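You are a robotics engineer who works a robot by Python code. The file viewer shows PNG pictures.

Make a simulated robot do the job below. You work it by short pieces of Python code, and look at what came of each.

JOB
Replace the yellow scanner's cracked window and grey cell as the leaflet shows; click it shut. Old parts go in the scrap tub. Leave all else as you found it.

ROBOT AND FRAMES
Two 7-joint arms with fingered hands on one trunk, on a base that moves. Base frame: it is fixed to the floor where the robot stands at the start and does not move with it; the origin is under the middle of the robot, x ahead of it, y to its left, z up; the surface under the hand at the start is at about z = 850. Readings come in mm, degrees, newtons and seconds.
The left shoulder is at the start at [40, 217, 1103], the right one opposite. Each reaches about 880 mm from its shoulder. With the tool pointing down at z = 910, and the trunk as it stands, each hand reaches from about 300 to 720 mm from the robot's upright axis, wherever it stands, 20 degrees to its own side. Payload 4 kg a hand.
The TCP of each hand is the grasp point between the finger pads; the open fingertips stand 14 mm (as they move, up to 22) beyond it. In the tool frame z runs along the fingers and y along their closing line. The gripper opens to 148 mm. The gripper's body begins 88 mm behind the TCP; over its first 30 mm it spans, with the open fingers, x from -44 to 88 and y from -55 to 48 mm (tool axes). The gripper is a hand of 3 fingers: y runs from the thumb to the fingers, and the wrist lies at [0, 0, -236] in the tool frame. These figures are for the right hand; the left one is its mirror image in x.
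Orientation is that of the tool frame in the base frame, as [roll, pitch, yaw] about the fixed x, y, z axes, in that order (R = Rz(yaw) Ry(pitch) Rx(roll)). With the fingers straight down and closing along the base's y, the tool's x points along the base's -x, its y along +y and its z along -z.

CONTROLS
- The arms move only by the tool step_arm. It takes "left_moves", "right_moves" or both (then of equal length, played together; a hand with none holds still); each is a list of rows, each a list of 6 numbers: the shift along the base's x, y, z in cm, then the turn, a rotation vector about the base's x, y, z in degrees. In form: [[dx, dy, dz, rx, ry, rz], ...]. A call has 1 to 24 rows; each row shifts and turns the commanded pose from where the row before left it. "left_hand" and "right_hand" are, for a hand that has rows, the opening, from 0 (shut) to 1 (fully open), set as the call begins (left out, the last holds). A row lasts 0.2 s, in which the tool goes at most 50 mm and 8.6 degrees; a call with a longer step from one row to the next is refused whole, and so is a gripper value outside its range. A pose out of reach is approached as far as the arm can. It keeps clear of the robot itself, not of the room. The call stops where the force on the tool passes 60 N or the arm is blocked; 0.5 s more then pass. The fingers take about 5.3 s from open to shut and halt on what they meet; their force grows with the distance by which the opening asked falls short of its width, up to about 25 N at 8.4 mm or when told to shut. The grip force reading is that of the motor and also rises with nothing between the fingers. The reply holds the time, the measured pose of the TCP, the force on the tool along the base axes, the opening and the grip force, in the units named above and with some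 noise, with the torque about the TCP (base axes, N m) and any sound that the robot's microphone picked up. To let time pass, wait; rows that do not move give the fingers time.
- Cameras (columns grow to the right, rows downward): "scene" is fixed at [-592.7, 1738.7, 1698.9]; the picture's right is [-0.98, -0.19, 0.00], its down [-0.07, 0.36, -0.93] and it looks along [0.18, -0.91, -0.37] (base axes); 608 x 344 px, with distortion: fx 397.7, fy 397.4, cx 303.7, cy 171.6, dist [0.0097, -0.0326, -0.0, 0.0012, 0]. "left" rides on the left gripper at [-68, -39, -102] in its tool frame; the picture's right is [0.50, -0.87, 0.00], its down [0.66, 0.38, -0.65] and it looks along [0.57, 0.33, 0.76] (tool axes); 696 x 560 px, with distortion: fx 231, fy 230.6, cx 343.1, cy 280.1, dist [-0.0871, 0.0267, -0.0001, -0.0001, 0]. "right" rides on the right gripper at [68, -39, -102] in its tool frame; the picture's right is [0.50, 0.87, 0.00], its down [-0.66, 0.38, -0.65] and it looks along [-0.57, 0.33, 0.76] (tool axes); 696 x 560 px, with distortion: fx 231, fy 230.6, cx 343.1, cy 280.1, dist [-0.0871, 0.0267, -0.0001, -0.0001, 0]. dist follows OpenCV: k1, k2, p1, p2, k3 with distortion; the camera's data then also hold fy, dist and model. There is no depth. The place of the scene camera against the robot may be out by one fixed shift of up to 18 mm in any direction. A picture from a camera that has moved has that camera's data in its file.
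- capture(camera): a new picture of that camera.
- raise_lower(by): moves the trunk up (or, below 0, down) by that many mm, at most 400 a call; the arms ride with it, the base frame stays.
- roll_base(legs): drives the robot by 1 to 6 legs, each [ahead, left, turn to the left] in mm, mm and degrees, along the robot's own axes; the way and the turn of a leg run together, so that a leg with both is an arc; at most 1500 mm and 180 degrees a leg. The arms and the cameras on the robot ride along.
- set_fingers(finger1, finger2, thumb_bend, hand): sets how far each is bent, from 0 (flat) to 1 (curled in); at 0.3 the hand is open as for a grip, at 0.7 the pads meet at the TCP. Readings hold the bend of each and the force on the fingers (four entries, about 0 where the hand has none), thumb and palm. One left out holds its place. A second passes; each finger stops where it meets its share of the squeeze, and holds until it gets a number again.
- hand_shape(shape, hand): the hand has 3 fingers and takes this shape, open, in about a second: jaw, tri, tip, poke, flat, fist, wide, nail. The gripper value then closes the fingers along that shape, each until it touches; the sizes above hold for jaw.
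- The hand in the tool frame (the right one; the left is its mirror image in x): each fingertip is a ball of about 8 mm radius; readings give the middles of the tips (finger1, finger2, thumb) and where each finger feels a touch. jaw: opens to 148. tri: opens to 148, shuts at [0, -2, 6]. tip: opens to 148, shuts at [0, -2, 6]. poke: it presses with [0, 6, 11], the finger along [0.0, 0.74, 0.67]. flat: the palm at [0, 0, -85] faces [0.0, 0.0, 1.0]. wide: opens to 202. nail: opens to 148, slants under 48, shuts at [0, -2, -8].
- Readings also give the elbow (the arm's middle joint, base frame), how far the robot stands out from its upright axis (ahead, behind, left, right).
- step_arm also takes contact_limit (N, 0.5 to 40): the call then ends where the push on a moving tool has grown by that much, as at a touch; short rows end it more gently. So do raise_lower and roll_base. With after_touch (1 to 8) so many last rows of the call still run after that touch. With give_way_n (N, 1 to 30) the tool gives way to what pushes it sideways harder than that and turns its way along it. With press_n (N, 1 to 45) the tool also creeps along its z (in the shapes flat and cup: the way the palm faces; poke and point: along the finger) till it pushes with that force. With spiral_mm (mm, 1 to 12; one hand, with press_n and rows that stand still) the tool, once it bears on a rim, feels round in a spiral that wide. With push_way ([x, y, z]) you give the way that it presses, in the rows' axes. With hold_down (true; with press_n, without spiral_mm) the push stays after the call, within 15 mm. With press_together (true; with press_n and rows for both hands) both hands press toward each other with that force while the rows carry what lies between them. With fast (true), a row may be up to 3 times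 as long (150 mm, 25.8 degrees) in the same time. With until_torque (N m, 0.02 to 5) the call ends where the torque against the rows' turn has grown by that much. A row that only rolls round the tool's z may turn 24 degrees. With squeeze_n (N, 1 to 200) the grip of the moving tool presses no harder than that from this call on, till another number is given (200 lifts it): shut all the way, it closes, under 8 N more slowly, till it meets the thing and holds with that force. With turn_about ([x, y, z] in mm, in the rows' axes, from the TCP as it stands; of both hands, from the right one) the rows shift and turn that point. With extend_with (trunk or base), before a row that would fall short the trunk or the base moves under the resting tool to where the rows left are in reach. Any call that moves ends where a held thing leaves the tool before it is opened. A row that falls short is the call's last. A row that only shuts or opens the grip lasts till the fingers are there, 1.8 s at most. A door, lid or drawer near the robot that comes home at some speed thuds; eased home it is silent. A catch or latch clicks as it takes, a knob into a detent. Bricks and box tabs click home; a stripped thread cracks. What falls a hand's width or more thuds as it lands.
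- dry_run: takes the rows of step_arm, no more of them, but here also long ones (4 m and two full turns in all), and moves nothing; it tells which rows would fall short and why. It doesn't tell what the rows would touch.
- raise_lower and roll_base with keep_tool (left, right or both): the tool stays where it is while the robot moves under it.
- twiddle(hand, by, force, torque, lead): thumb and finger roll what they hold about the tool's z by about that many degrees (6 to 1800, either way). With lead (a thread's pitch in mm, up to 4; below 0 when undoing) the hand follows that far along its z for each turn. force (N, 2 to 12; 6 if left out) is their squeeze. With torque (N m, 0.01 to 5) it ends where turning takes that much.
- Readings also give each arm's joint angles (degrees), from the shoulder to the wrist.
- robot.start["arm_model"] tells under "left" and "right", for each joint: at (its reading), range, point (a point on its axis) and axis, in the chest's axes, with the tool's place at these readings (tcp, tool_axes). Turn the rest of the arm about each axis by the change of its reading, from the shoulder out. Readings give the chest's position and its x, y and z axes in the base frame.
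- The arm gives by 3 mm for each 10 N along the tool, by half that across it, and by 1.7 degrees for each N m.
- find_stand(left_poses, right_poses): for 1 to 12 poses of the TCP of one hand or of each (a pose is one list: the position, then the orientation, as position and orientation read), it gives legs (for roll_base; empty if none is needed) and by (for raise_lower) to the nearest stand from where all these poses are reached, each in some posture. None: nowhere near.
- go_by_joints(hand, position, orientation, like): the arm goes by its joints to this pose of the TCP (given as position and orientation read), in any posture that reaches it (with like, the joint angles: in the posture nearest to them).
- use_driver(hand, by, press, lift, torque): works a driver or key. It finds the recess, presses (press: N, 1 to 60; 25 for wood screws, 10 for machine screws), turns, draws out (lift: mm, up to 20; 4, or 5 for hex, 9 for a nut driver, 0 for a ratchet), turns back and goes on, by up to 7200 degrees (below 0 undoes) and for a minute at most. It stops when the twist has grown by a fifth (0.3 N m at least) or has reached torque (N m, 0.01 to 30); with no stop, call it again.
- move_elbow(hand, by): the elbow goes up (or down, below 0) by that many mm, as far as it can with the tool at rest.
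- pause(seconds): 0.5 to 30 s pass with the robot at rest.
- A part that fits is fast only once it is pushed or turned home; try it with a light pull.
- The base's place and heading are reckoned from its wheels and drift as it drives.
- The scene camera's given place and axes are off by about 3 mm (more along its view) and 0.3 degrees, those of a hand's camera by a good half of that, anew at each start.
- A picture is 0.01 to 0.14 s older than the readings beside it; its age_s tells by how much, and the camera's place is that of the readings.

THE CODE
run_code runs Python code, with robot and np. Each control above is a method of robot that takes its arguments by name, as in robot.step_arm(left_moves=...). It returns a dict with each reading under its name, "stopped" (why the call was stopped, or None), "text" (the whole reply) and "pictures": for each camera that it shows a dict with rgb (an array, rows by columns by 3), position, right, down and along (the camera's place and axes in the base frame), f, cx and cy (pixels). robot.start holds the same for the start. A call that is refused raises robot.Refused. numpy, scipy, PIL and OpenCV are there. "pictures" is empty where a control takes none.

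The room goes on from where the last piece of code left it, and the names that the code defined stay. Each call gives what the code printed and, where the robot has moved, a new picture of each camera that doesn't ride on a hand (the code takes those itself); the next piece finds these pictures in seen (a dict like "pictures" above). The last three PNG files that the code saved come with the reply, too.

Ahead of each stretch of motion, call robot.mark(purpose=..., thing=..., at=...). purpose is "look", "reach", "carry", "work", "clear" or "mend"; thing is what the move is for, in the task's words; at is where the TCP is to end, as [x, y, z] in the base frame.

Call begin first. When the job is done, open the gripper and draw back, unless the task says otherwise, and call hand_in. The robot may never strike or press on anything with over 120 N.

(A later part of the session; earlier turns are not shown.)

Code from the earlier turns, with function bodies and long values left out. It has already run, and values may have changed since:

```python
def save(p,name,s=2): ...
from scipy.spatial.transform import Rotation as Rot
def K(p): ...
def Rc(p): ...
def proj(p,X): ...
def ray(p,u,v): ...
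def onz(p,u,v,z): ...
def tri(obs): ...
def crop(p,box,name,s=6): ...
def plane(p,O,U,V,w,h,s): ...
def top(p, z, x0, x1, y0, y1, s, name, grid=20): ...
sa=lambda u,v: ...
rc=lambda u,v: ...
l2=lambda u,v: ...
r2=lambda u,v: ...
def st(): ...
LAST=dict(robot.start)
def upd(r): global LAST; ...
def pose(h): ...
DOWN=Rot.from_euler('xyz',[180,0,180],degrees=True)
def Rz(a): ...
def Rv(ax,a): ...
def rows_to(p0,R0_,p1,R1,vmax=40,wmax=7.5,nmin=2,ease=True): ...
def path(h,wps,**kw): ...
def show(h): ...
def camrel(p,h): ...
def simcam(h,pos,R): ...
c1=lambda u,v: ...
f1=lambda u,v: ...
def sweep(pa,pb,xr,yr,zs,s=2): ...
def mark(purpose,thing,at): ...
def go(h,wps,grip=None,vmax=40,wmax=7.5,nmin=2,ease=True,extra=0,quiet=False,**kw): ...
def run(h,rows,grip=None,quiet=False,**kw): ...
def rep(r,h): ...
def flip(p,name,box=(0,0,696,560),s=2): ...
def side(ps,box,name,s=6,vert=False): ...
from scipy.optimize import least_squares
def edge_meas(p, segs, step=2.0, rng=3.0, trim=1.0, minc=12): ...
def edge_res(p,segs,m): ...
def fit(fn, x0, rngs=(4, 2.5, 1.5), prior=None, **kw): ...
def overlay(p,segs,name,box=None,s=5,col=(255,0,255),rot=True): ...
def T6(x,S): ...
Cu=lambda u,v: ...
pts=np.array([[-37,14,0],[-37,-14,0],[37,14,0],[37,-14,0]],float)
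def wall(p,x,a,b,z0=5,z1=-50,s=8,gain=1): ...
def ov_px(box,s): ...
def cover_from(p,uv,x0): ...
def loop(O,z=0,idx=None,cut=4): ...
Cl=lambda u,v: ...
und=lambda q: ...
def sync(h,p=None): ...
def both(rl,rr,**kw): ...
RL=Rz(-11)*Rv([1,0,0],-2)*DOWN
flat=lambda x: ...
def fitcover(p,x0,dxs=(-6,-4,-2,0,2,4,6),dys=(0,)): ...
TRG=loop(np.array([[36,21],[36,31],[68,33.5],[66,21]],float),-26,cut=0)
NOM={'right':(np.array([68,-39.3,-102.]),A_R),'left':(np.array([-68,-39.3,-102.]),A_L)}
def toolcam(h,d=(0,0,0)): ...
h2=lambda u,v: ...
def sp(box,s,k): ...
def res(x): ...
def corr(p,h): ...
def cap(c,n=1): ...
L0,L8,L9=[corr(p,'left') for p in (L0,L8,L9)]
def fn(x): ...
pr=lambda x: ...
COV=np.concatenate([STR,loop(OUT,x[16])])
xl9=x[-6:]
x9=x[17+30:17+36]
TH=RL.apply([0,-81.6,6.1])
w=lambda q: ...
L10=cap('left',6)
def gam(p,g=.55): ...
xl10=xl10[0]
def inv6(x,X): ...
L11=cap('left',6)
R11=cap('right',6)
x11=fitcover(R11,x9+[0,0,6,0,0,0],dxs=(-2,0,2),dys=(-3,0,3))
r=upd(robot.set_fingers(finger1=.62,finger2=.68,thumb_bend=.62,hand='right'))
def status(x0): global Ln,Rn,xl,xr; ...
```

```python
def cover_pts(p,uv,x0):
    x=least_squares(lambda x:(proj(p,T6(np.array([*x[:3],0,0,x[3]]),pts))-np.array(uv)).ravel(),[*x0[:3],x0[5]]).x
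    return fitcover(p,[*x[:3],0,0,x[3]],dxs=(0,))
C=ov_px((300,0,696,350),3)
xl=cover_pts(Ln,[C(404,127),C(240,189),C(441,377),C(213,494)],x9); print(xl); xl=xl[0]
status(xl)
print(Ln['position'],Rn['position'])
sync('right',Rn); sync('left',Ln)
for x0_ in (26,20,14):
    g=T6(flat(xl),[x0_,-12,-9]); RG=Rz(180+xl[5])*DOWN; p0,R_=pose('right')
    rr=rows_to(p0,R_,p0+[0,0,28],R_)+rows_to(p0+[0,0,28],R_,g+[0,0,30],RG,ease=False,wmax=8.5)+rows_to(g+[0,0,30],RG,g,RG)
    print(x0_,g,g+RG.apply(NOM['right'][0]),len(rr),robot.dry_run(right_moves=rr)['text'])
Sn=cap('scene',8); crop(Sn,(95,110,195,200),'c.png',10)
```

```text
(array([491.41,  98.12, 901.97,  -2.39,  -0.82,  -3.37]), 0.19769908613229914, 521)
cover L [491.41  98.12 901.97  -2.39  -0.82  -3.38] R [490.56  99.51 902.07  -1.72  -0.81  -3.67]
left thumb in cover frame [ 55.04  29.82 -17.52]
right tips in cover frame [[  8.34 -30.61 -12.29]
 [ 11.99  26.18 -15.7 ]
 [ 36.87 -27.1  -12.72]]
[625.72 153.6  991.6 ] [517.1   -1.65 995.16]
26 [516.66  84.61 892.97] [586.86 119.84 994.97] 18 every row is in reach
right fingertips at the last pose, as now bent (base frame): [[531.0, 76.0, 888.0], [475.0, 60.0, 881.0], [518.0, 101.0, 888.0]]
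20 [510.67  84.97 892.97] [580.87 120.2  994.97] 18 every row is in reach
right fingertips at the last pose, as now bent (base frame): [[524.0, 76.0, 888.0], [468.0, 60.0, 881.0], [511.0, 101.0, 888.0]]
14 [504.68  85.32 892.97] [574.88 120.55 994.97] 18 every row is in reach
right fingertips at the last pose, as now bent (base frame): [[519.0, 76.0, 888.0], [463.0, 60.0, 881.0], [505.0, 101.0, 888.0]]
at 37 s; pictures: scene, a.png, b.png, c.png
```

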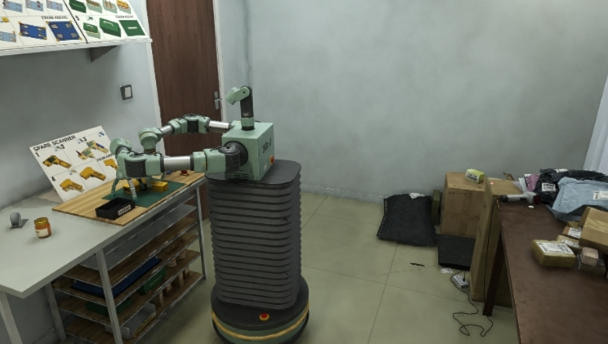

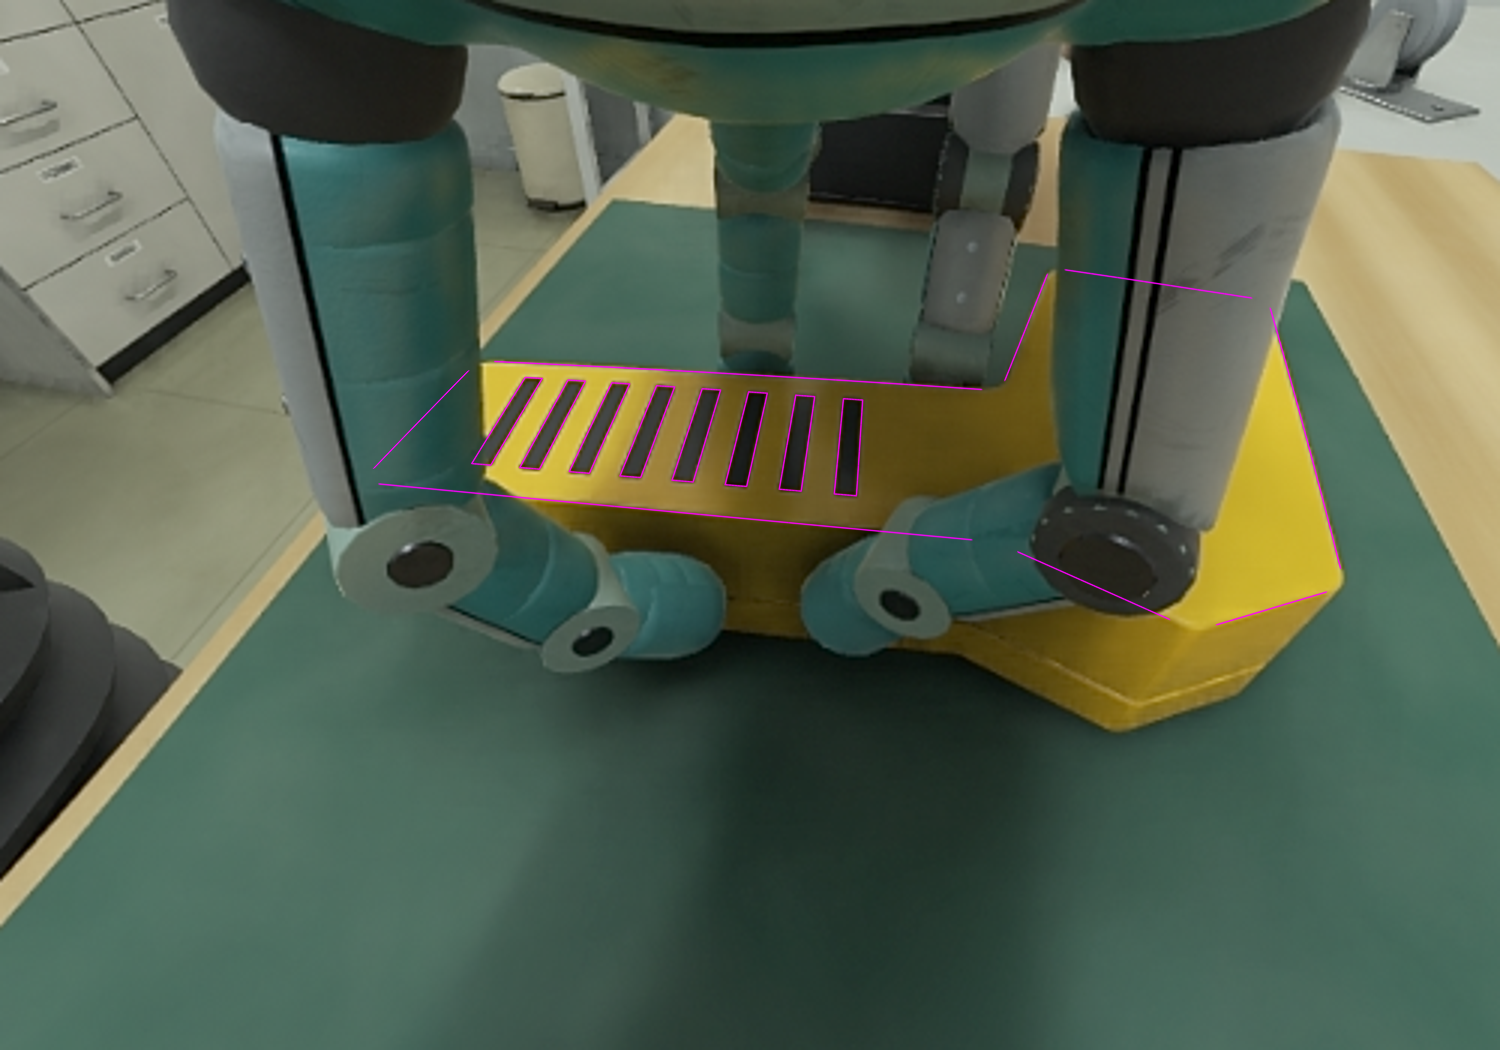

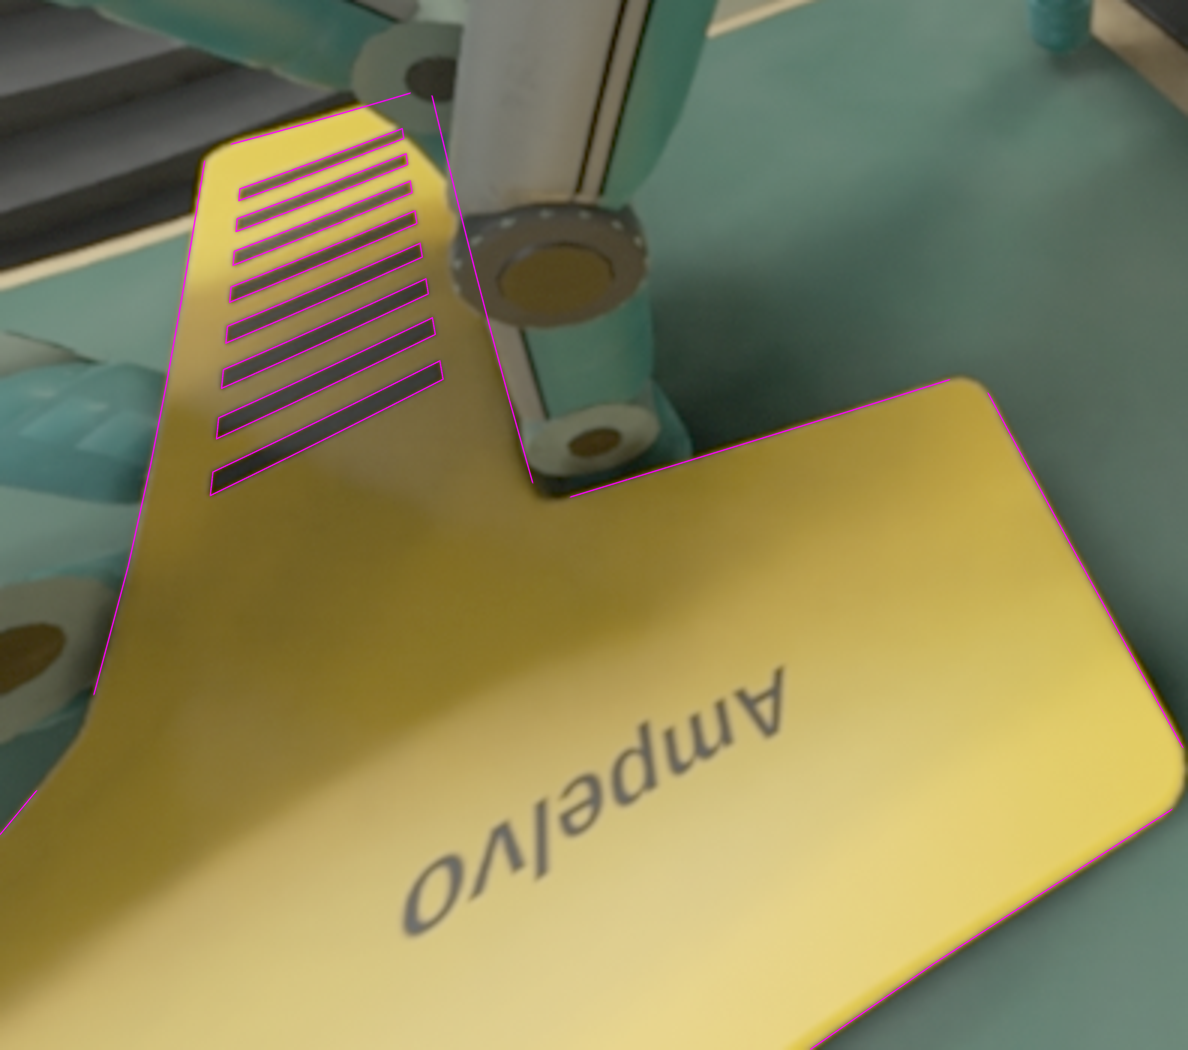

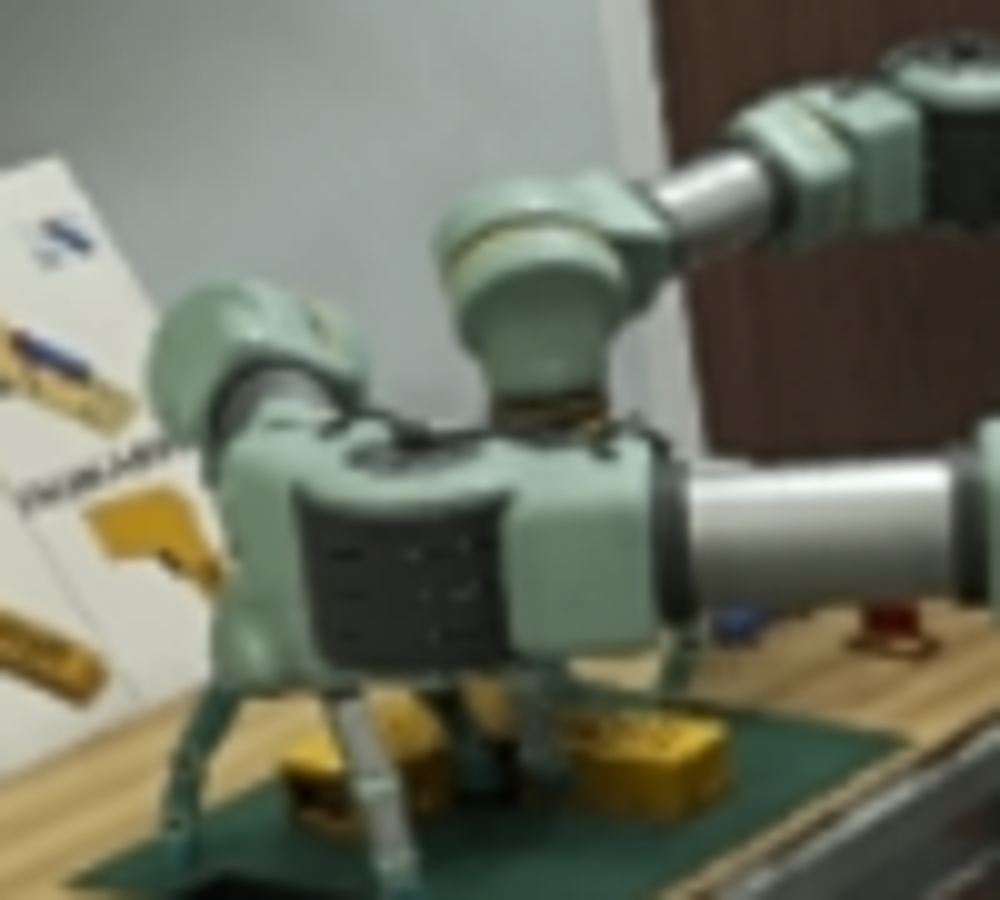

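```python
mark('mend',"scanner's cover",T6(flat(xl),[22,-12,-9]))
r=run('left',[[0,0.02,-.12,.3,0,0]]*2)
r=upd(robot.set_fingers(finger1=.57,finger2=.44,thumb_bend=.56,hand='right')); rep(r,'right'); rep(r,'left')
status(flat(xl)-[0,0,2,0,0,0])
```

```text
time_s: 37.3 | position: [566.0, 203.1, 884.9] | orientation: [-177.8, -0.3, 168.3] | force: [-3.5, 5.6, 6.1] | wrist_torque: [-0.45, 0.12, -0.33] | grip_width: 147.7 | finger_force: 0.1 | shape: jaw | bend: [0.3, 0.3, 0.3] | finger forces: [0.1, 0.0, 0.1, 0.0, 9.8, 0.0] | fingertips: [[-70.8, 41.2, 5.8], [71.2, 41.0, 6.0], [0.0, -82.2, 5.6]] | touch: [-, -, [-1.7, -84.7, 9.2]] | joint angles: [93.2, 34.6, -91.7, 83.1, -120.4, 108.5, -88.0] | elbow: [356.2, 401.0, 1118.2] | left joints allow a turn about the tool's z of: [90.0, -280.0] | chest position: [5.3, 1.8, 1102.1]
time_s: 39.1 | position: [510.9, 75.9, 893.6] | orientation: [179.7, 0.0, -115.9] | force: [1.1, -2.1, -0.7] | mean force: [0.21, -1.79, -0.3] | wrist_torque: [0.01, -0.06, -0.03] | grip_width: 42.7 | finger_force: 1.1 | shape: fingers | bend: [0.56, 0.44, 0.56] | finger forces: [0.1, 0.1, 0.0, 0.1, 1.5, 0.0] | fingertips: [[28.5, 17.0, 6.1], [-47.1, 28.5, 7.1], [-0.1, -32.3, 6.6]] | touch: [-, -, [-5.7, -30.8, 6.4]] | joint angles: [96.6, -0.3, -95.0, 74.4, -115.3, 104.9, 67.1] | elbow: [403.6, -185.4, 1145.2] | chest position: [6.0, 1.7, 1102.1]
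time_s: 39.1 | position: [565.9, 202.0, 883.7] | orientation: [-178.1, 0.0, 168.8] | force: [-0.6, -0.2, 3.7] | mean force: [-0.32, 2.49, 3.53] | wrist_torque: [-0.25, 0.04, -0.07] | grip_width: 147.6 | finger_force: 0.0 | shape: jaw | bend: [0.3, 0.3, 0.29] | finger forces: [0.0, 0.1, 0.0, 0.0, 3.7, 0.1] | fingertips: [[-70.8, 41.2, 5.8], [71.2, 41.0, 6.0], [0.0, -84.1, 5.1]] | touch: [-, -, [-0.2, -83.5, 10.1]] | joint angles: [93.1, 34.6, -91.6, 83.7, -120.8, 108.2, -86.8] | elbow: [356.2, 401.0, 1118.2] | chest position: [6.0, 1.7, 1102.1]
cover L [492.07  93.98 900.38  -0.43  -0.    -2.92] R [492.45  95.91 899.79   0.32  -0.01  -3.16]
left thumb in cover frame [ 55.02  28.44 -17.2 ]
right tips in cover frame [[ -7.17 -36.38 -12.38]
 [ 11.51  37.77 -13.65]
 [ 49.35 -29.11 -13.22]]
at 40 s; pictures: scene, a.png, b.png
```

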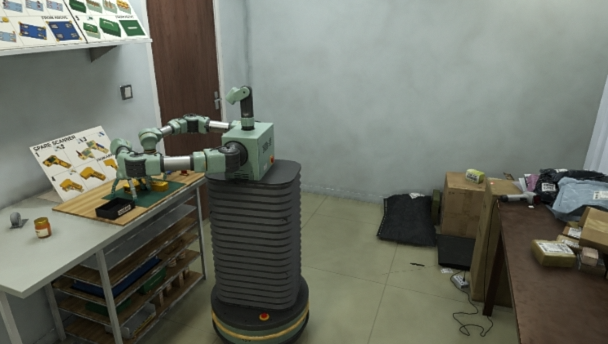

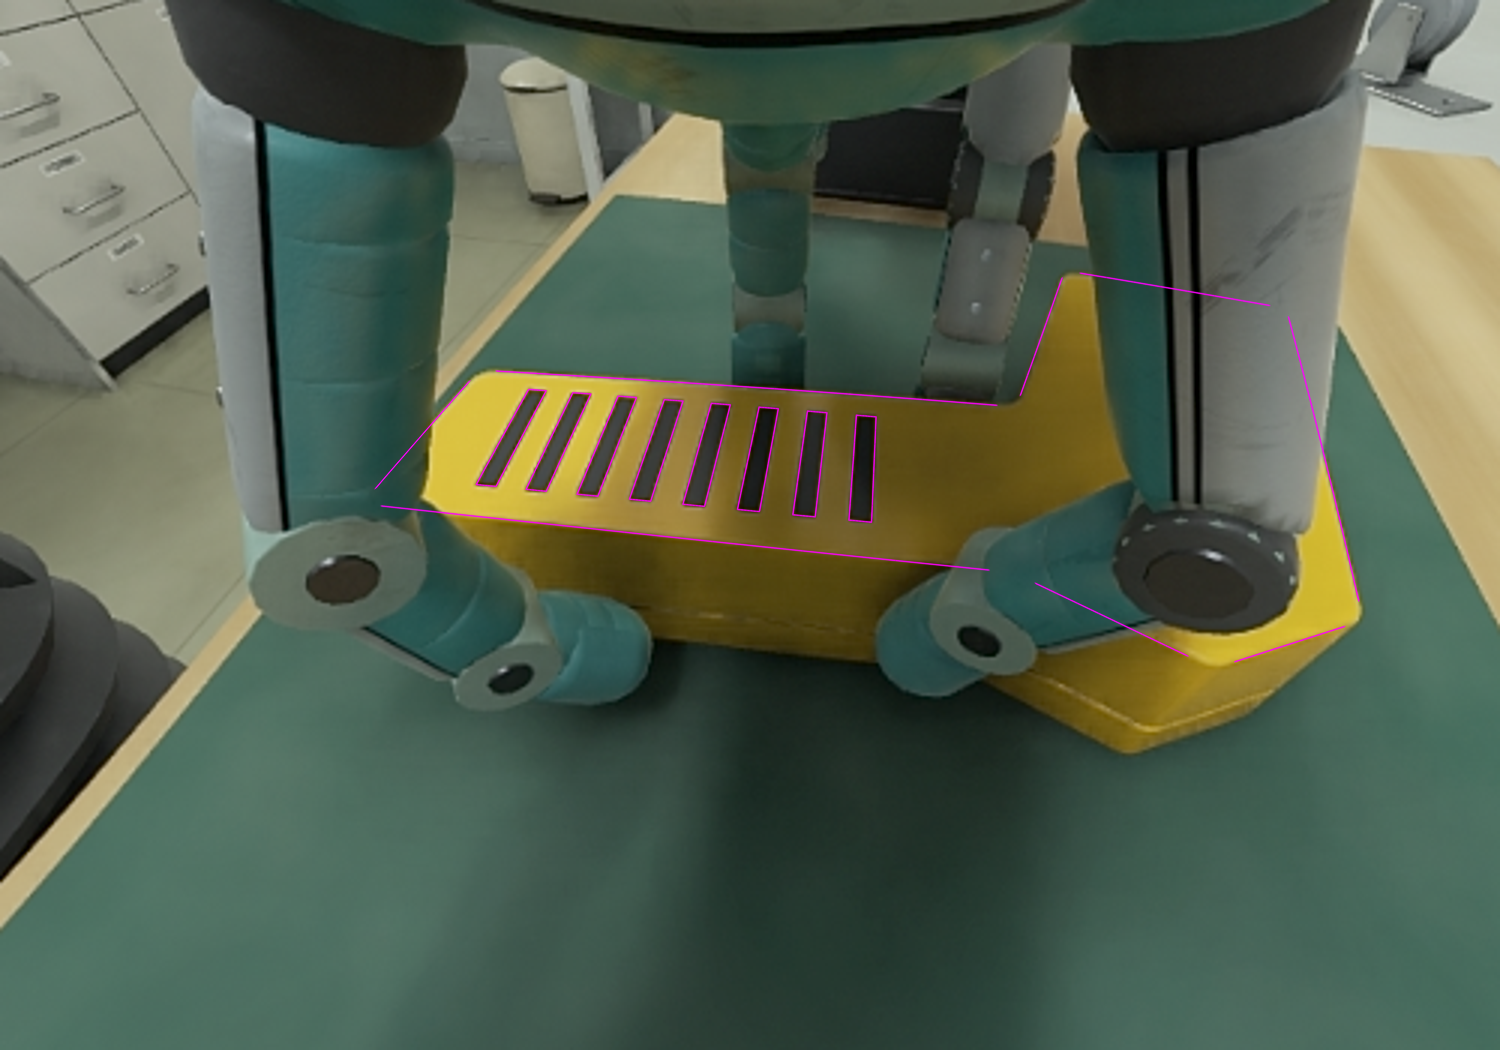

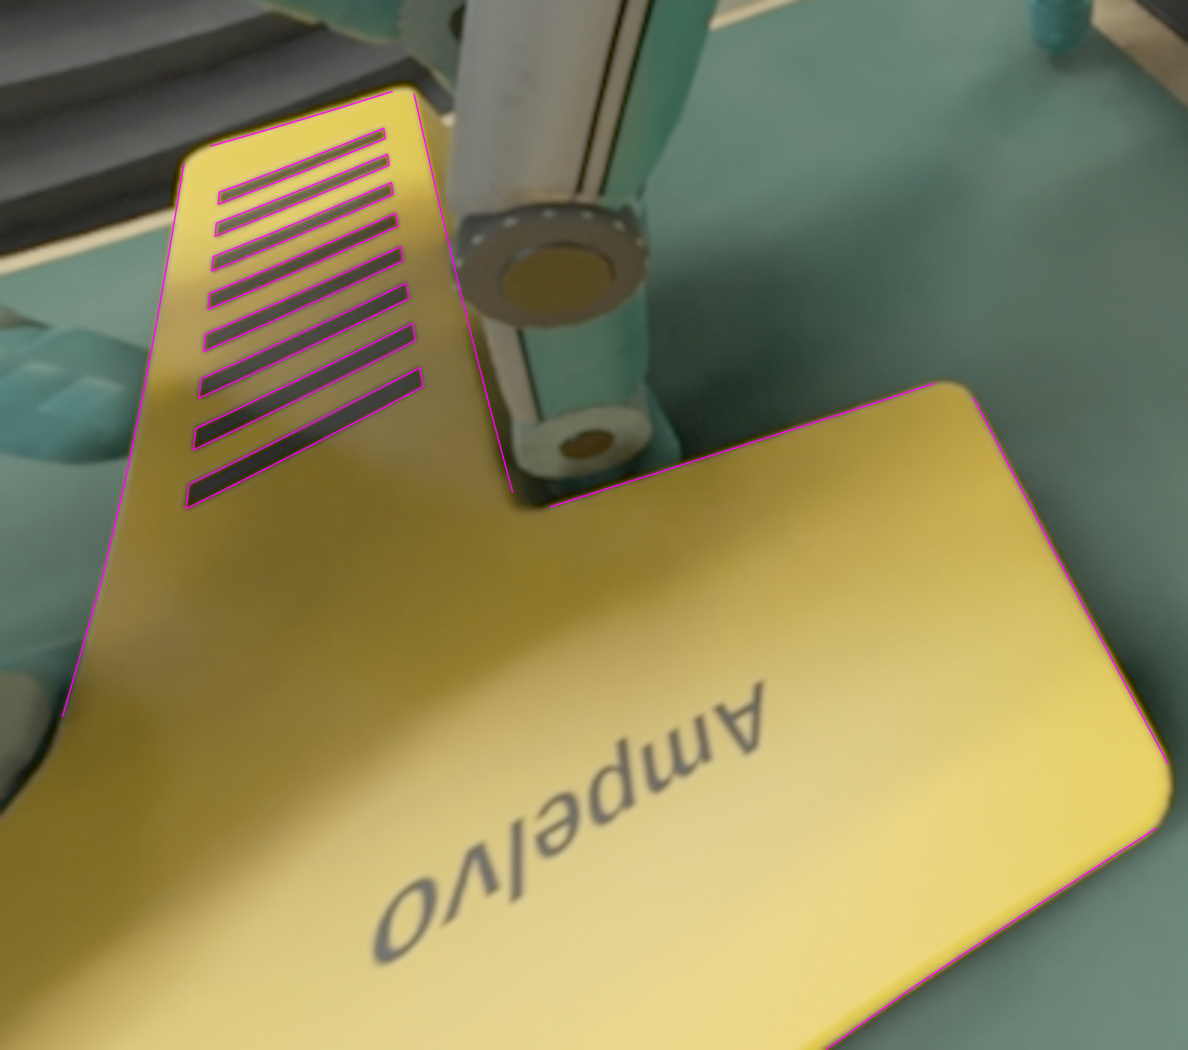

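```python
sync('right',Rn); XF=flat(xr); p0,R_=pose('right'); RG=Rz(180+xr[5])*DOWN
from scipy.interpolate import CubicSpline
def curve(P,Rs,n):
    # smooth path through the points P; rotation goes evenly from Rs[0] to Rs[1]
    P=np.array(P,float); t=np.linspace(0,1,len(P)); cs=CubicSpline(t,P,bc_type='natural'); Q=cs(np.linspace(0,1,n+1))
    w=(Rs[1]*Rs[0].inv()).as_rotvec(degrees=True)/n
    return [list(d/10)+list(w) for d in np.diff(Q,axis=0)]
p1=p0+[0,-3,27]
rr=[[0,-.2,.1,0,0,0],[0,-.1,1.2,0,0,0],[0,0,1.4,0,0,0]]+curve([p1,T6(XF,[8,-48,22]),T6(XF,[8,-52,22]),T6(XF,[19,-32,21])],[R_,RG],14)
print(robot.dry_run(right_moves=[[float(v) for v in x] for x in rr])['text'])
r=run('right',rr)
r=upd(robot.set_fingers(finger1=.57,finger2=.57,thumb_bend=.46,hand='right')); rep(r,'right'); rep(r,'left')
status(XF)
```

```text
every row is in reach
right fingertips at the last pose, as now bent (base frame): [[538.0, 43.0, 915.0], [461.0, 36.0, 914.0], [512.0, 93.0, 915.0]]
time_s: 43.6 | position: [508.9, 62.4, 921.2] | orientation: [179.8, 0.1, -2.9] | force: [-0.2, 0.3, 0.2] | wrist_torque: [-0.06, -0.01, -0.02] | grip_width: 43.4 | finger_force: 0.1 | shape: fingers | bend: [0.56, 0.44, 0.56] | finger forces: [0.0, 0.0, 0.0, 0.1, 0.0, 0.1] | fingertips: [[28.5, 17.0, 6.1], [-47.8, 27.4, 6.3], [-1.0, -34.9, 5.9]] | joint angles: [105.0, 0.9, -102.9, 76.4, -102.4, 98.1, -44.6] | elbow: [397.6, -192.9, 1190.8] | right joints allow a turn about the tool's z of: [240.0, -120.0] | chest position: [5.6, 1.8, 1102.1]
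time_s: 44.6 | position: [508.5, 62.3, 920.9] | orientation: [179.9, 0.1, -3.0] | force: [-0.6, -0.6, -1.2] | mean force: [-0.18, -0.04, 0.07] | wrist_torque: [0.03, 0.02, 0.0] | grip_width: 59.5 | finger_force: 0.1 | shape: fingers | bend: [0.56, 0.56, 0.46] | finger forces: [0.0, 0.0, 0.0, 0.0, 0.0, 0.0] | fingertips: [[28.5, 17.0, 6.1], [-29.3, 16.9, 5.2], [0.2, -51.8, 6.3]] | joint angles: [105.0, 1.0, -102.9, 76.6, -102.4, 98.1, -44.3] | elbow: [395.6, -194.3, 1190.7] | chest position: [5.5, 1.8, 1102.1]
time_s: 44.6 | position: [565.5, 202.1, 884.2] | orientation: [-177.6, 0.0, 168.6] | force: [-0.5, 0.4, 4.1] | mean force: [-0.82, 0.59, 4.11] | wrist_torque: [-0.3, 0.07, -0.04] | grip_width: 147.9 | finger_force: 0.0 | shape: jaw | bend: [0.3, 0.3, 0.3] | finger forces: [0.0, 0.0, 0.0, 0.0, 3.6, 0.0] | fingertips: [[-70.8, 41.2, 5.8], [71.2, 41.0, 6.0], [-0.8, -81.9, 6.1]] | touch: [-, -, [-0.4, -81.7, 12.1]] | joint angles: [93.1, 34.6, -91.5, 83.5, -120.6, 108.2, -87.1] | elbow: [356.9, 400.6, 1119.7] | chest position: [5.5, 1.8, 1102.1]
cover L [492.59  93.8  900.91  -0.46  -0.1   -2.91] R [491.68  94.97 899.53  -0.03   0.18  -3.16]
left thumb in cover frame [ 56.15  30.45 -17.89]
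right tips in cover frame [[ 47.06 -47.23  15.23]
 [-10.73 -47.19  16.25]
 [ 18.69  21.53  14.85]]
at 45 s; pictures: scene, a.png, b.png
```

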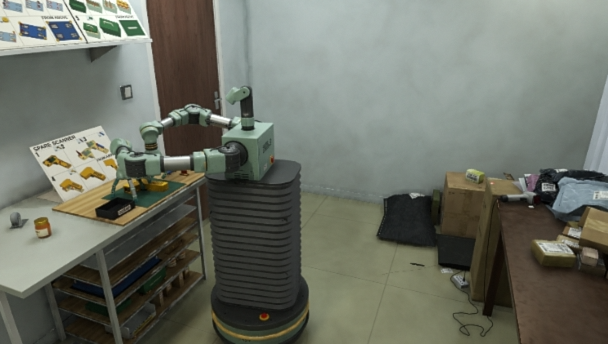

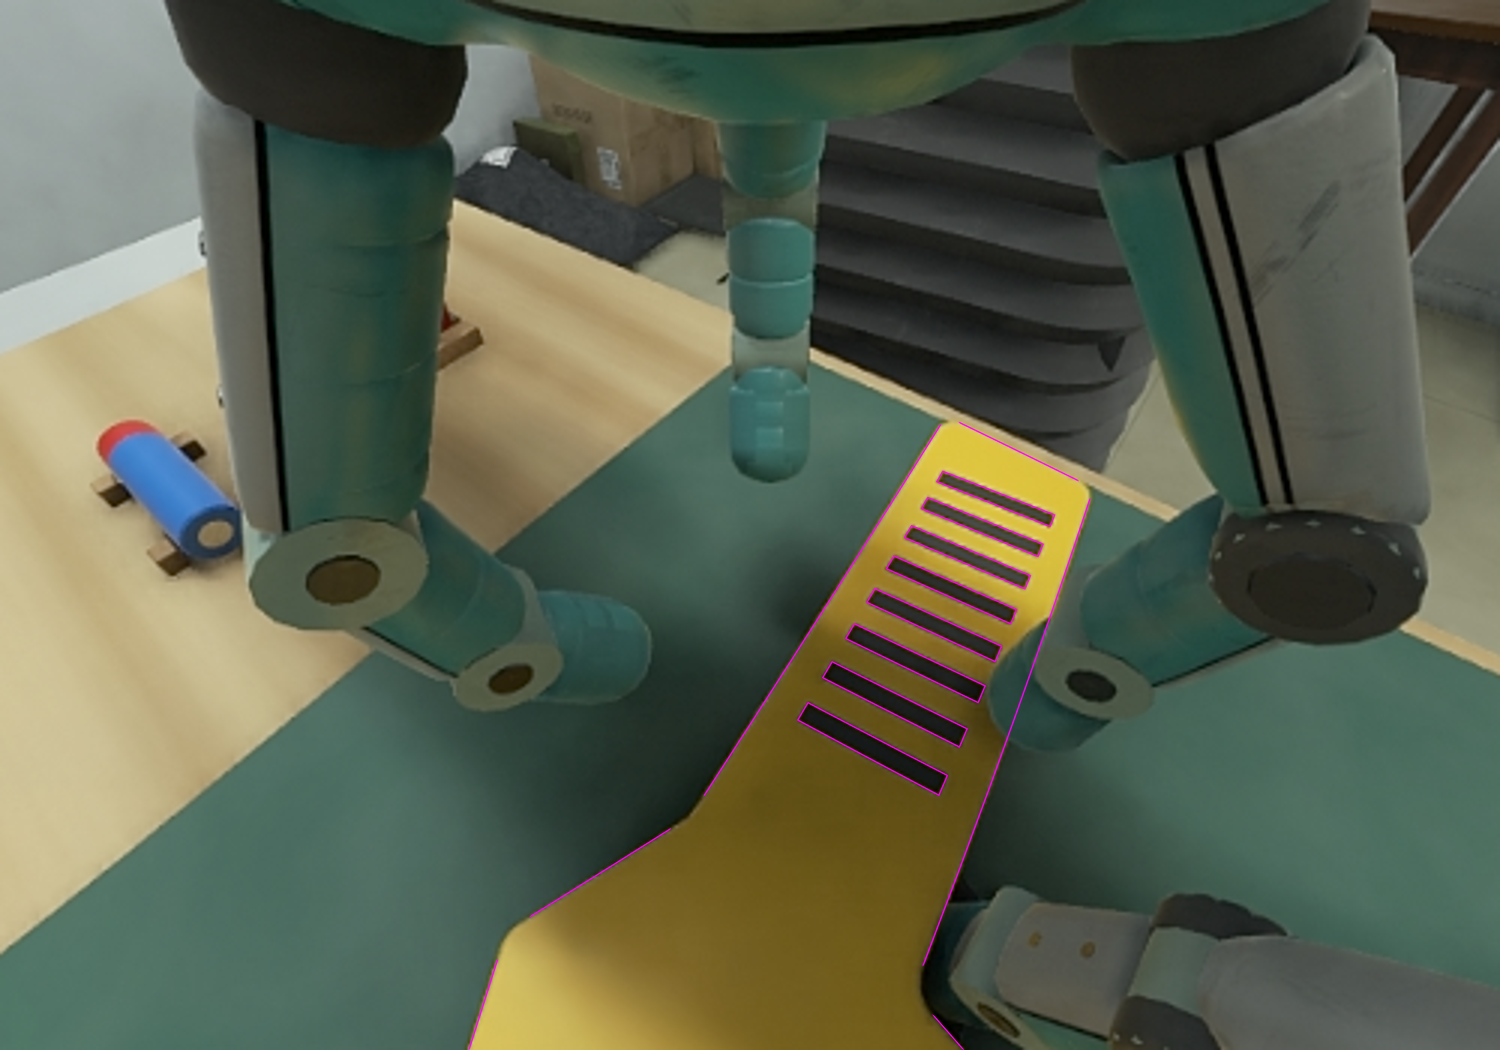

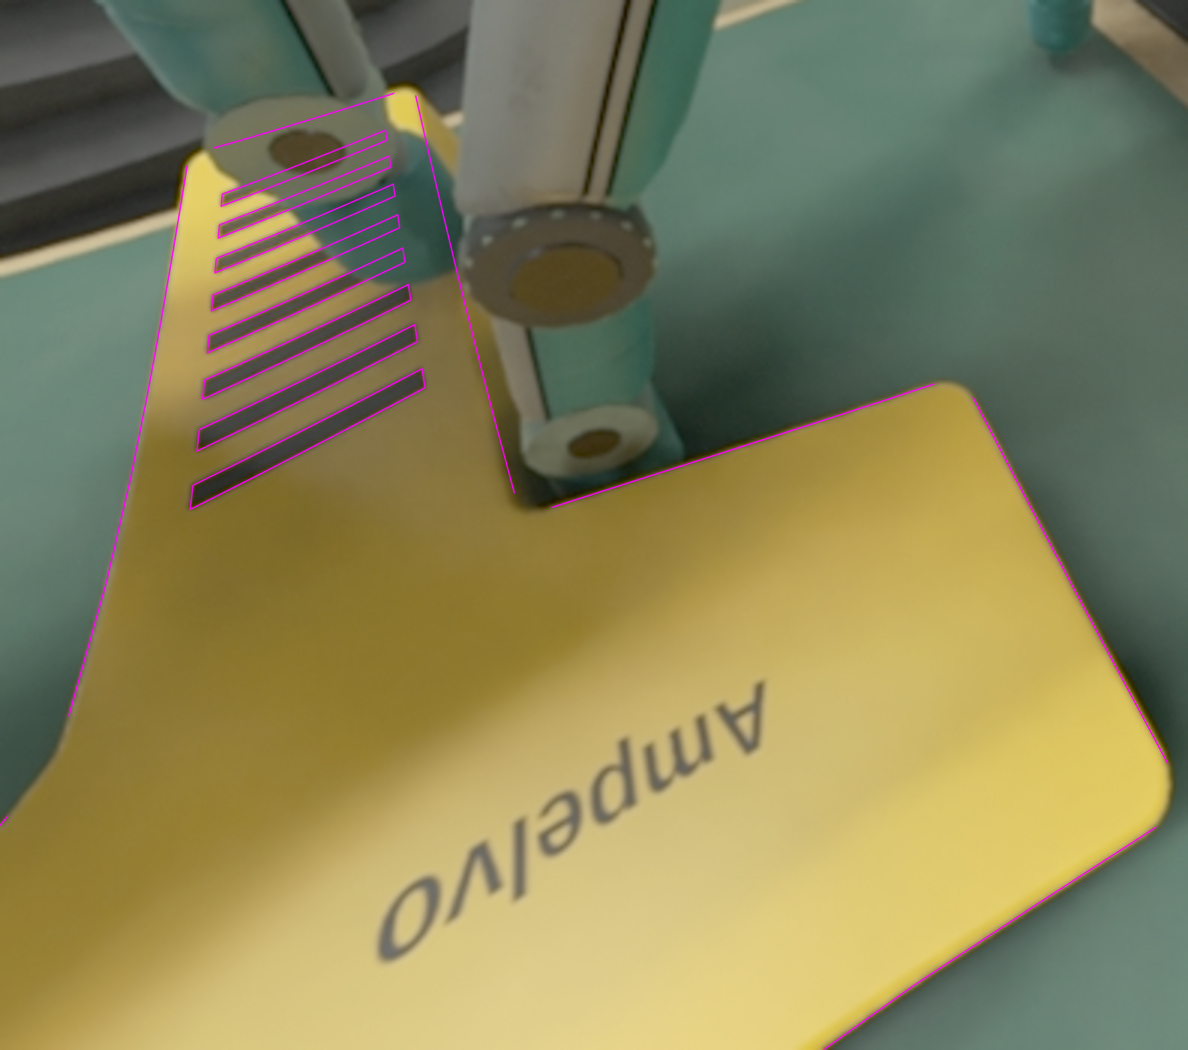

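```python
sync('right',Rn); XF=flat(xr); RG=Rz(180+xr[5])*DOWN
mark('reach',"scanner's cover",T6(XF,[22,-11,-9]))
r=go('right',[(T6(XF,[22,-16,16]),RG),(T6(XF,[22,-15,-9]),RG),(T6(XF,[22,-11,-9]),RG)],vmax=8,ease=False,contact_limit=4)
mark('work',"scanner's lower shell",pose('left')[0]+[0,0,-4])
r=run('left',[[0,0,-.1,.4,-.08,0]]*3,extra=0) if False else run('left',[[0,0,-.1,.4,-.08,0]]*3+[[0]*6]*2)
rep(r,'right')
status(XF)
```

```text
time_s: 47.3 | position: [514.6, 79.8, 889.8] | orientation: [-179.6, 0.0, -3.1] | force: [-0.3, 0.0, 0.6] | wrist_torque: [-0.01, 0.01, -0.03] | grip_width: 60.0 | finger_force: 0.2 | shape: fingers | bend: [0.56, 0.56, 0.46] | finger forces: [0.1, 0.0, 0.1, 0.0, 0.0, 0.1] | fingertips: [[28.5, 17.0, 6.1], [-29.3, 16.9, 5.2], [0.2, -51.8, 6.3]] | joint angles: [101.6, -1.7, -103.7, 73.5, -103.7, 95.3, -43.1] | elbow: [396.4, -177.0, 1169.9] | right joints allow a turn about the tool's z of: [240.0, -130.0] | chest position: [5.6, 1.7, 1102.1]
time_s: 48.5 | position: [565.3, 203.1, 883.8] | orientation: [-177.9, 0.1, 168.7] | force: [-1.3, 1.3, 10.9] | mean force: [-1.18, 1.81, 10.01] | wrist_torque: [-0.83, 0.2, -0.17] | grip_width: 147.9 | finger_force: 0.1 | shape: jaw | bend: [0.3, 0.3, 0.3] | finger forces: [0.0, 0.0, 0.1, 0.1, 10.2, 0.0] | fingertips: [[-70.8, 41.2, 5.8], [71.2, 41.0, 6.0], [0.4, -83.1, 5.6]] | touch: [-, -, [0.6, -85.2, 12.4]] | joint angles: [93.1, 34.4, -91.7, 83.3, -120.8, 108.2, -87.0] | elbow: [355.8, 399.4, 1124.2] | left joints allow a turn about the tool's z of: [90.0, -280.0] | chest position: [5.1, 1.4, 1102.3]
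time_s: 48.5 | position: [513.2, 79.4, 891.3] | orientation: [-179.6, -0.1, -3.1] | force: [-0.3, -0.9, 0.5] | mean force: [0.3, -0.58, 0.04] | wrist_torque: [-0.02, -0.01, -0.01] | grip_width: 60.2 | finger_force: 0.2 | shape: fingers | bend: [0.56, 0.56, 0.46] | finger forces: [0.4, 0.2, 0.1, 0.1, 0.0, 0.0] | fingertips: [[28.5, 17.0, 6.1], [-29.3, 16.9, 5.2], [0.2, -51.8, 6.3]] | touch: [[28.9, 10.1, 5.7], -, -] | joint angles: [101.5, -1.8, -103.8, 73.4, -103.7, 95.3, -43.2] | elbow: [396.1, -173.8, 1168.6] | left joints allow a turn about the tool's z of: [90.0, -280.0] | chest position: [5.1, 1.4, 1102.3]
cover L [492.6   94.96 900.13  -0.5    0.03  -2.98] R [491.98  94.6  899.62   0.01   0.1   -3.22]
left thumb in cover frame [ 55.09  29.5  -17.92]
right tips in cover frame [[ 50.44 -28.38 -14.85]
 [ -7.36 -28.4  -14.21]
 [ 22.01  40.36 -14.8 ]]
at 49 s; pictures: scene, a.png, b.png
```

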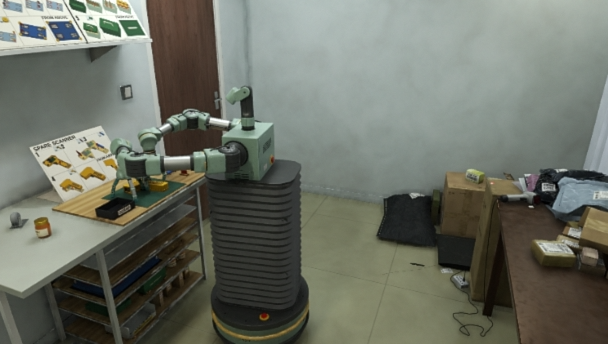

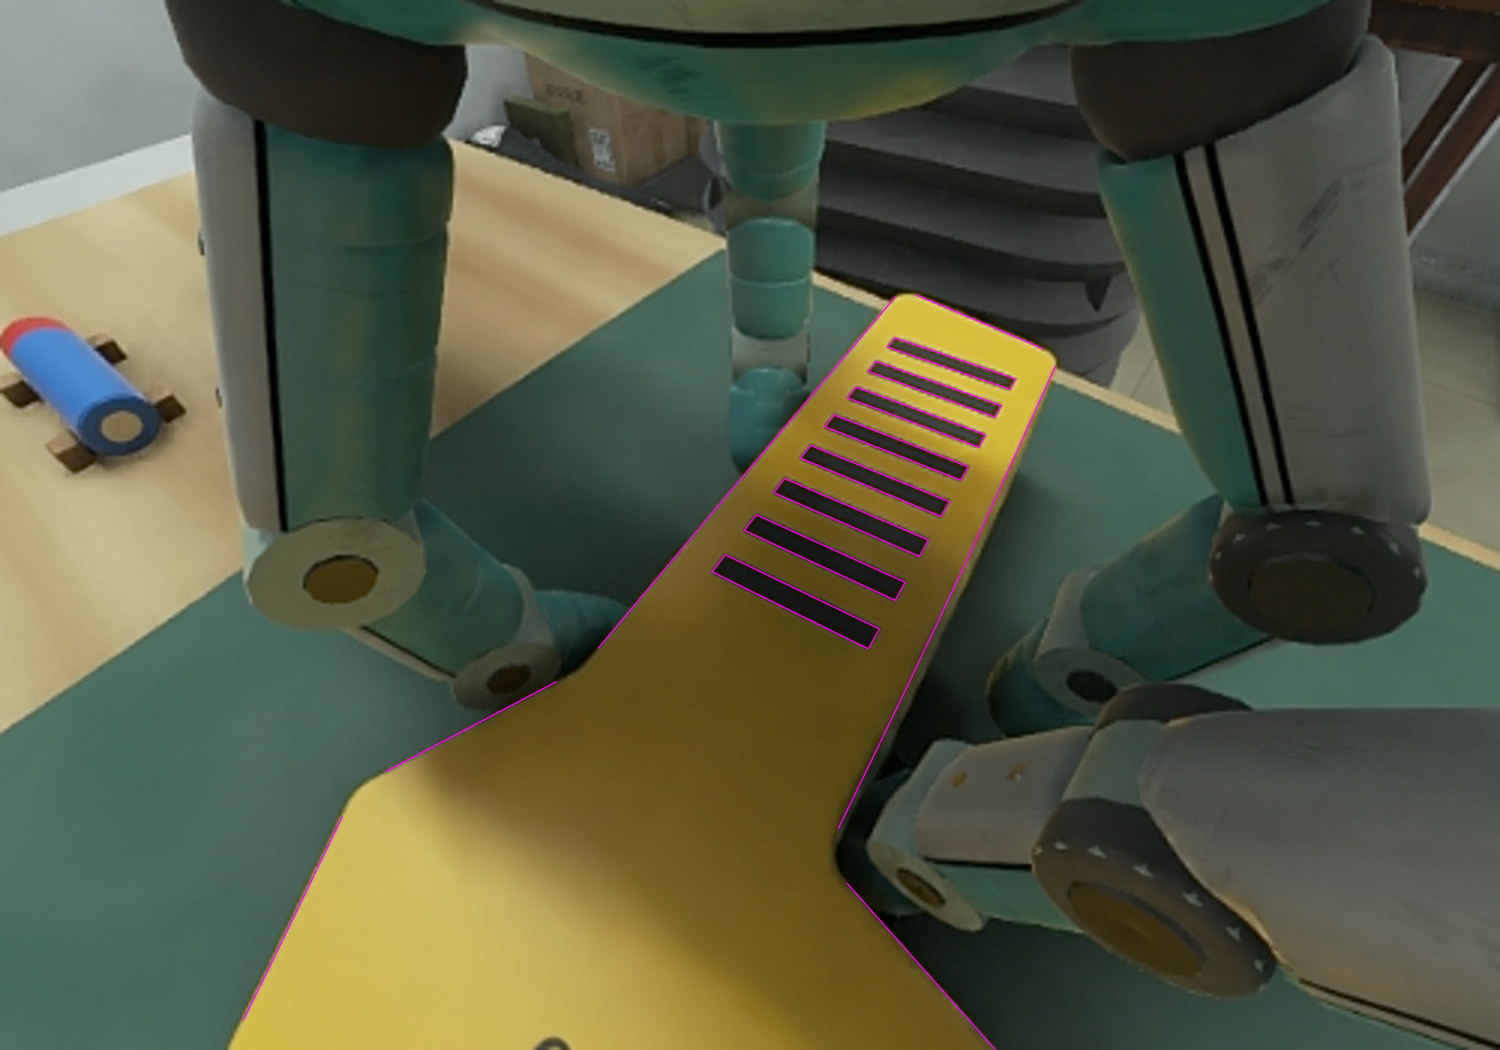

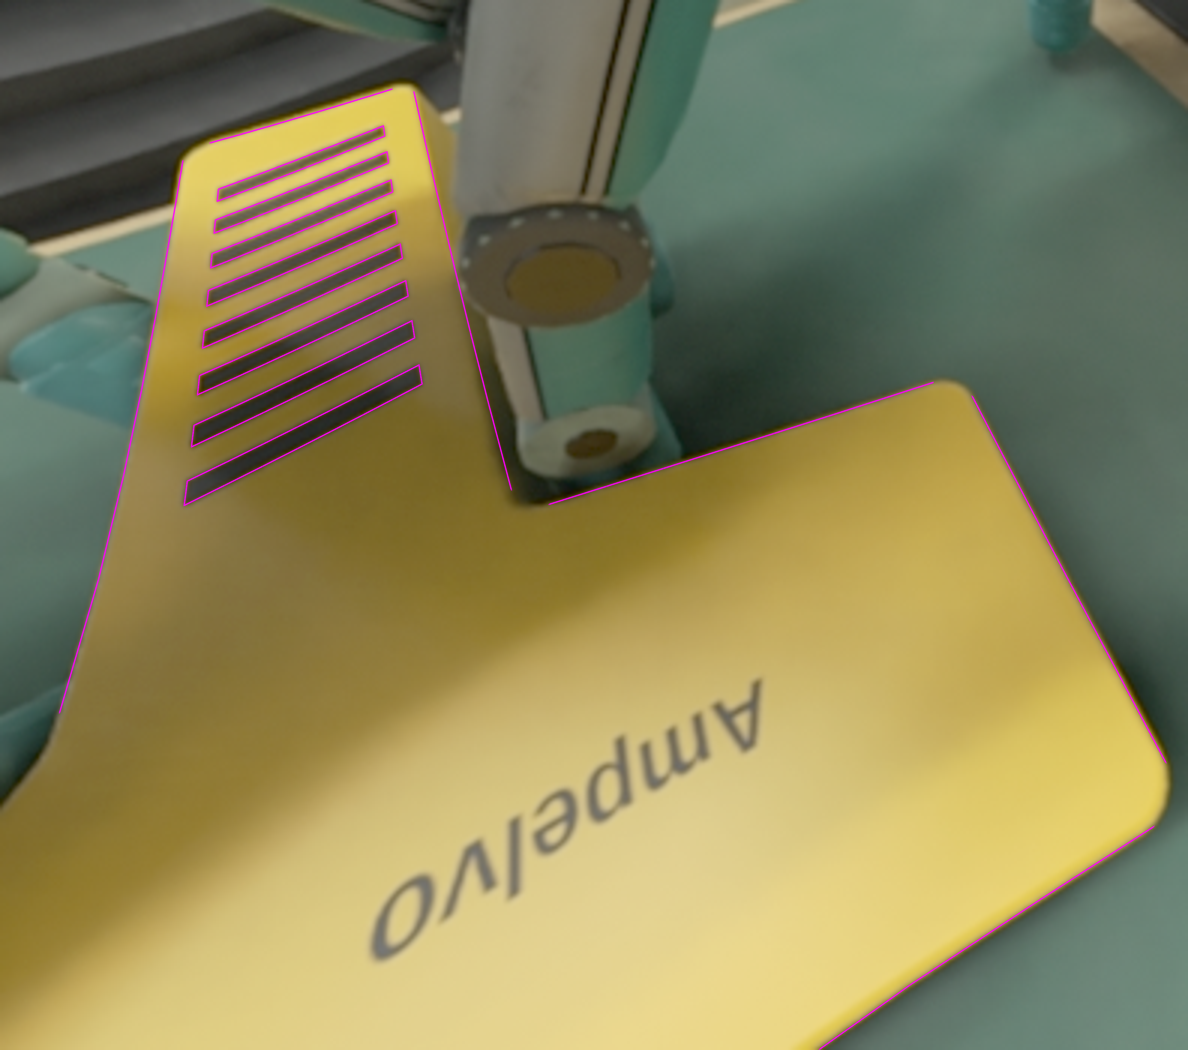

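```python
r=run('left',[[0,.025,-.1,.4,-.08,0]]*6+[[0]*6]*2)
mark('work',"scanner's cover",pose('right')[0]+[0,0,15])
r=upd(robot.set_fingers(thumb_bend=.72,hand='right')); rep(r,'right'); rep(r,'left')
status(XF)
```

```text
time_s: 50.7 | position: [566.0, 202.5, 885.5] | orientation: [-178.9, 0.3, 168.4] | force: [-1.5, 4.8, 20.6] | mean force: [-2.34, 4.87, 19.12] | wrist_torque: [-1.7, 0.4, -0.34] | grip_width: 147.8 | finger_force: 0.0 | shape: jaw | bend: [0.3, 0.3, 0.3] | finger forces: [0.0, 0.0, 0.1, 0.1, 22.1, 0.0] | fingertips: [[-70.8, 41.2, 5.8], [71.2, 41.0, 6.0], [-0.3, -83.8, 4.5]] | touch: [-, -, [0.7, -89.7, 9.4]] | joint angles: [93.4, 34.1, -92.2, 83.4, -121.3, 108.1, -87.0] | elbow: [355.7, 395.7, 1121.2] | left joints allow a turn about the tool's z of: [90.0, -280.0] | chest position: [2.9, 2.2, 1102.1]
time_s: 52.2 | position: [515.5, 82.2, 891.8] | orientation: [-178.9, -0.3, -2.9] | force: [1.3, 2.3, 1.7] | mean force: [0.7, 2.05, 1.06] | wrist_torque: [0.33, -0.07, 0.03] | grip_width: 46.4 | finger_force: 14.5 | shape: fingers | bend: [0.55, 0.56, 0.63] | finger forces: [6.7, 6.6, 0.0, 0.0, 15.7, 0.0] | fingertips: [[30.3, 17.8, 6.4], [-29.5, 17.8, 6.0], [0.1, -35.3, 13.4]] | touch: [[30.0, 12.1, 5.8], [-30.9, 12.6, 6.6], [-0.1, -30.3, 12.4]] | joint angles: [101.5, -1.5, -103.4, 73.5, -103.7, 94.8, -43.1] | elbow: [398.1, -175.2, 1167.0] | chest position: [2.9, 2.1, 1102.1]
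time_s: 52.2 | position: [566.7, 200.5, 884.9] | orientation: [-179.0, 0.3, 168.5] | force: [-2.2, 2.4, 18.6] | mean force: [-2.06, 2.78, 19.13] | wrist_torque: [-1.6, 0.34, -0.18] | grip_width: 147.9 | finger_force: 0.0 | shape: jaw | bend: [0.3, 0.3, 0.3] | finger forces: [0.0, 0.1, 0.0, 0.0, 19.0, 0.1] | fingertips: [[-70.8, 41.2, 5.8], [71.2, 41.0, 6.0], [-0.6, -84.3, 6.3]] | touch: [-, -, [1.2, -86.8, 10.9]] | joint angles: [93.4, 34.0, -92.1, 83.4, -121.3, 108.1, -86.7] | elbow: [361.2, 396.7, 1118.7] | chest position: [2.9, 2.1, 1102.1]
cover L [493.74  91.6  900.58  -0.39   0.07  -2.44] R [491.96  91.3  899.75  -0.08   0.11  -2.64]
left thumb in cover frame [ 56.11  29.07 -19.01]
right tips in cover frame [[ 51.45 -26.55 -13.43]
 [ -8.35 -26.16 -13.51]
 [ 21.65  26.87 -19.74]]
at 52 s; pictures: scene, a.png, b.png
```

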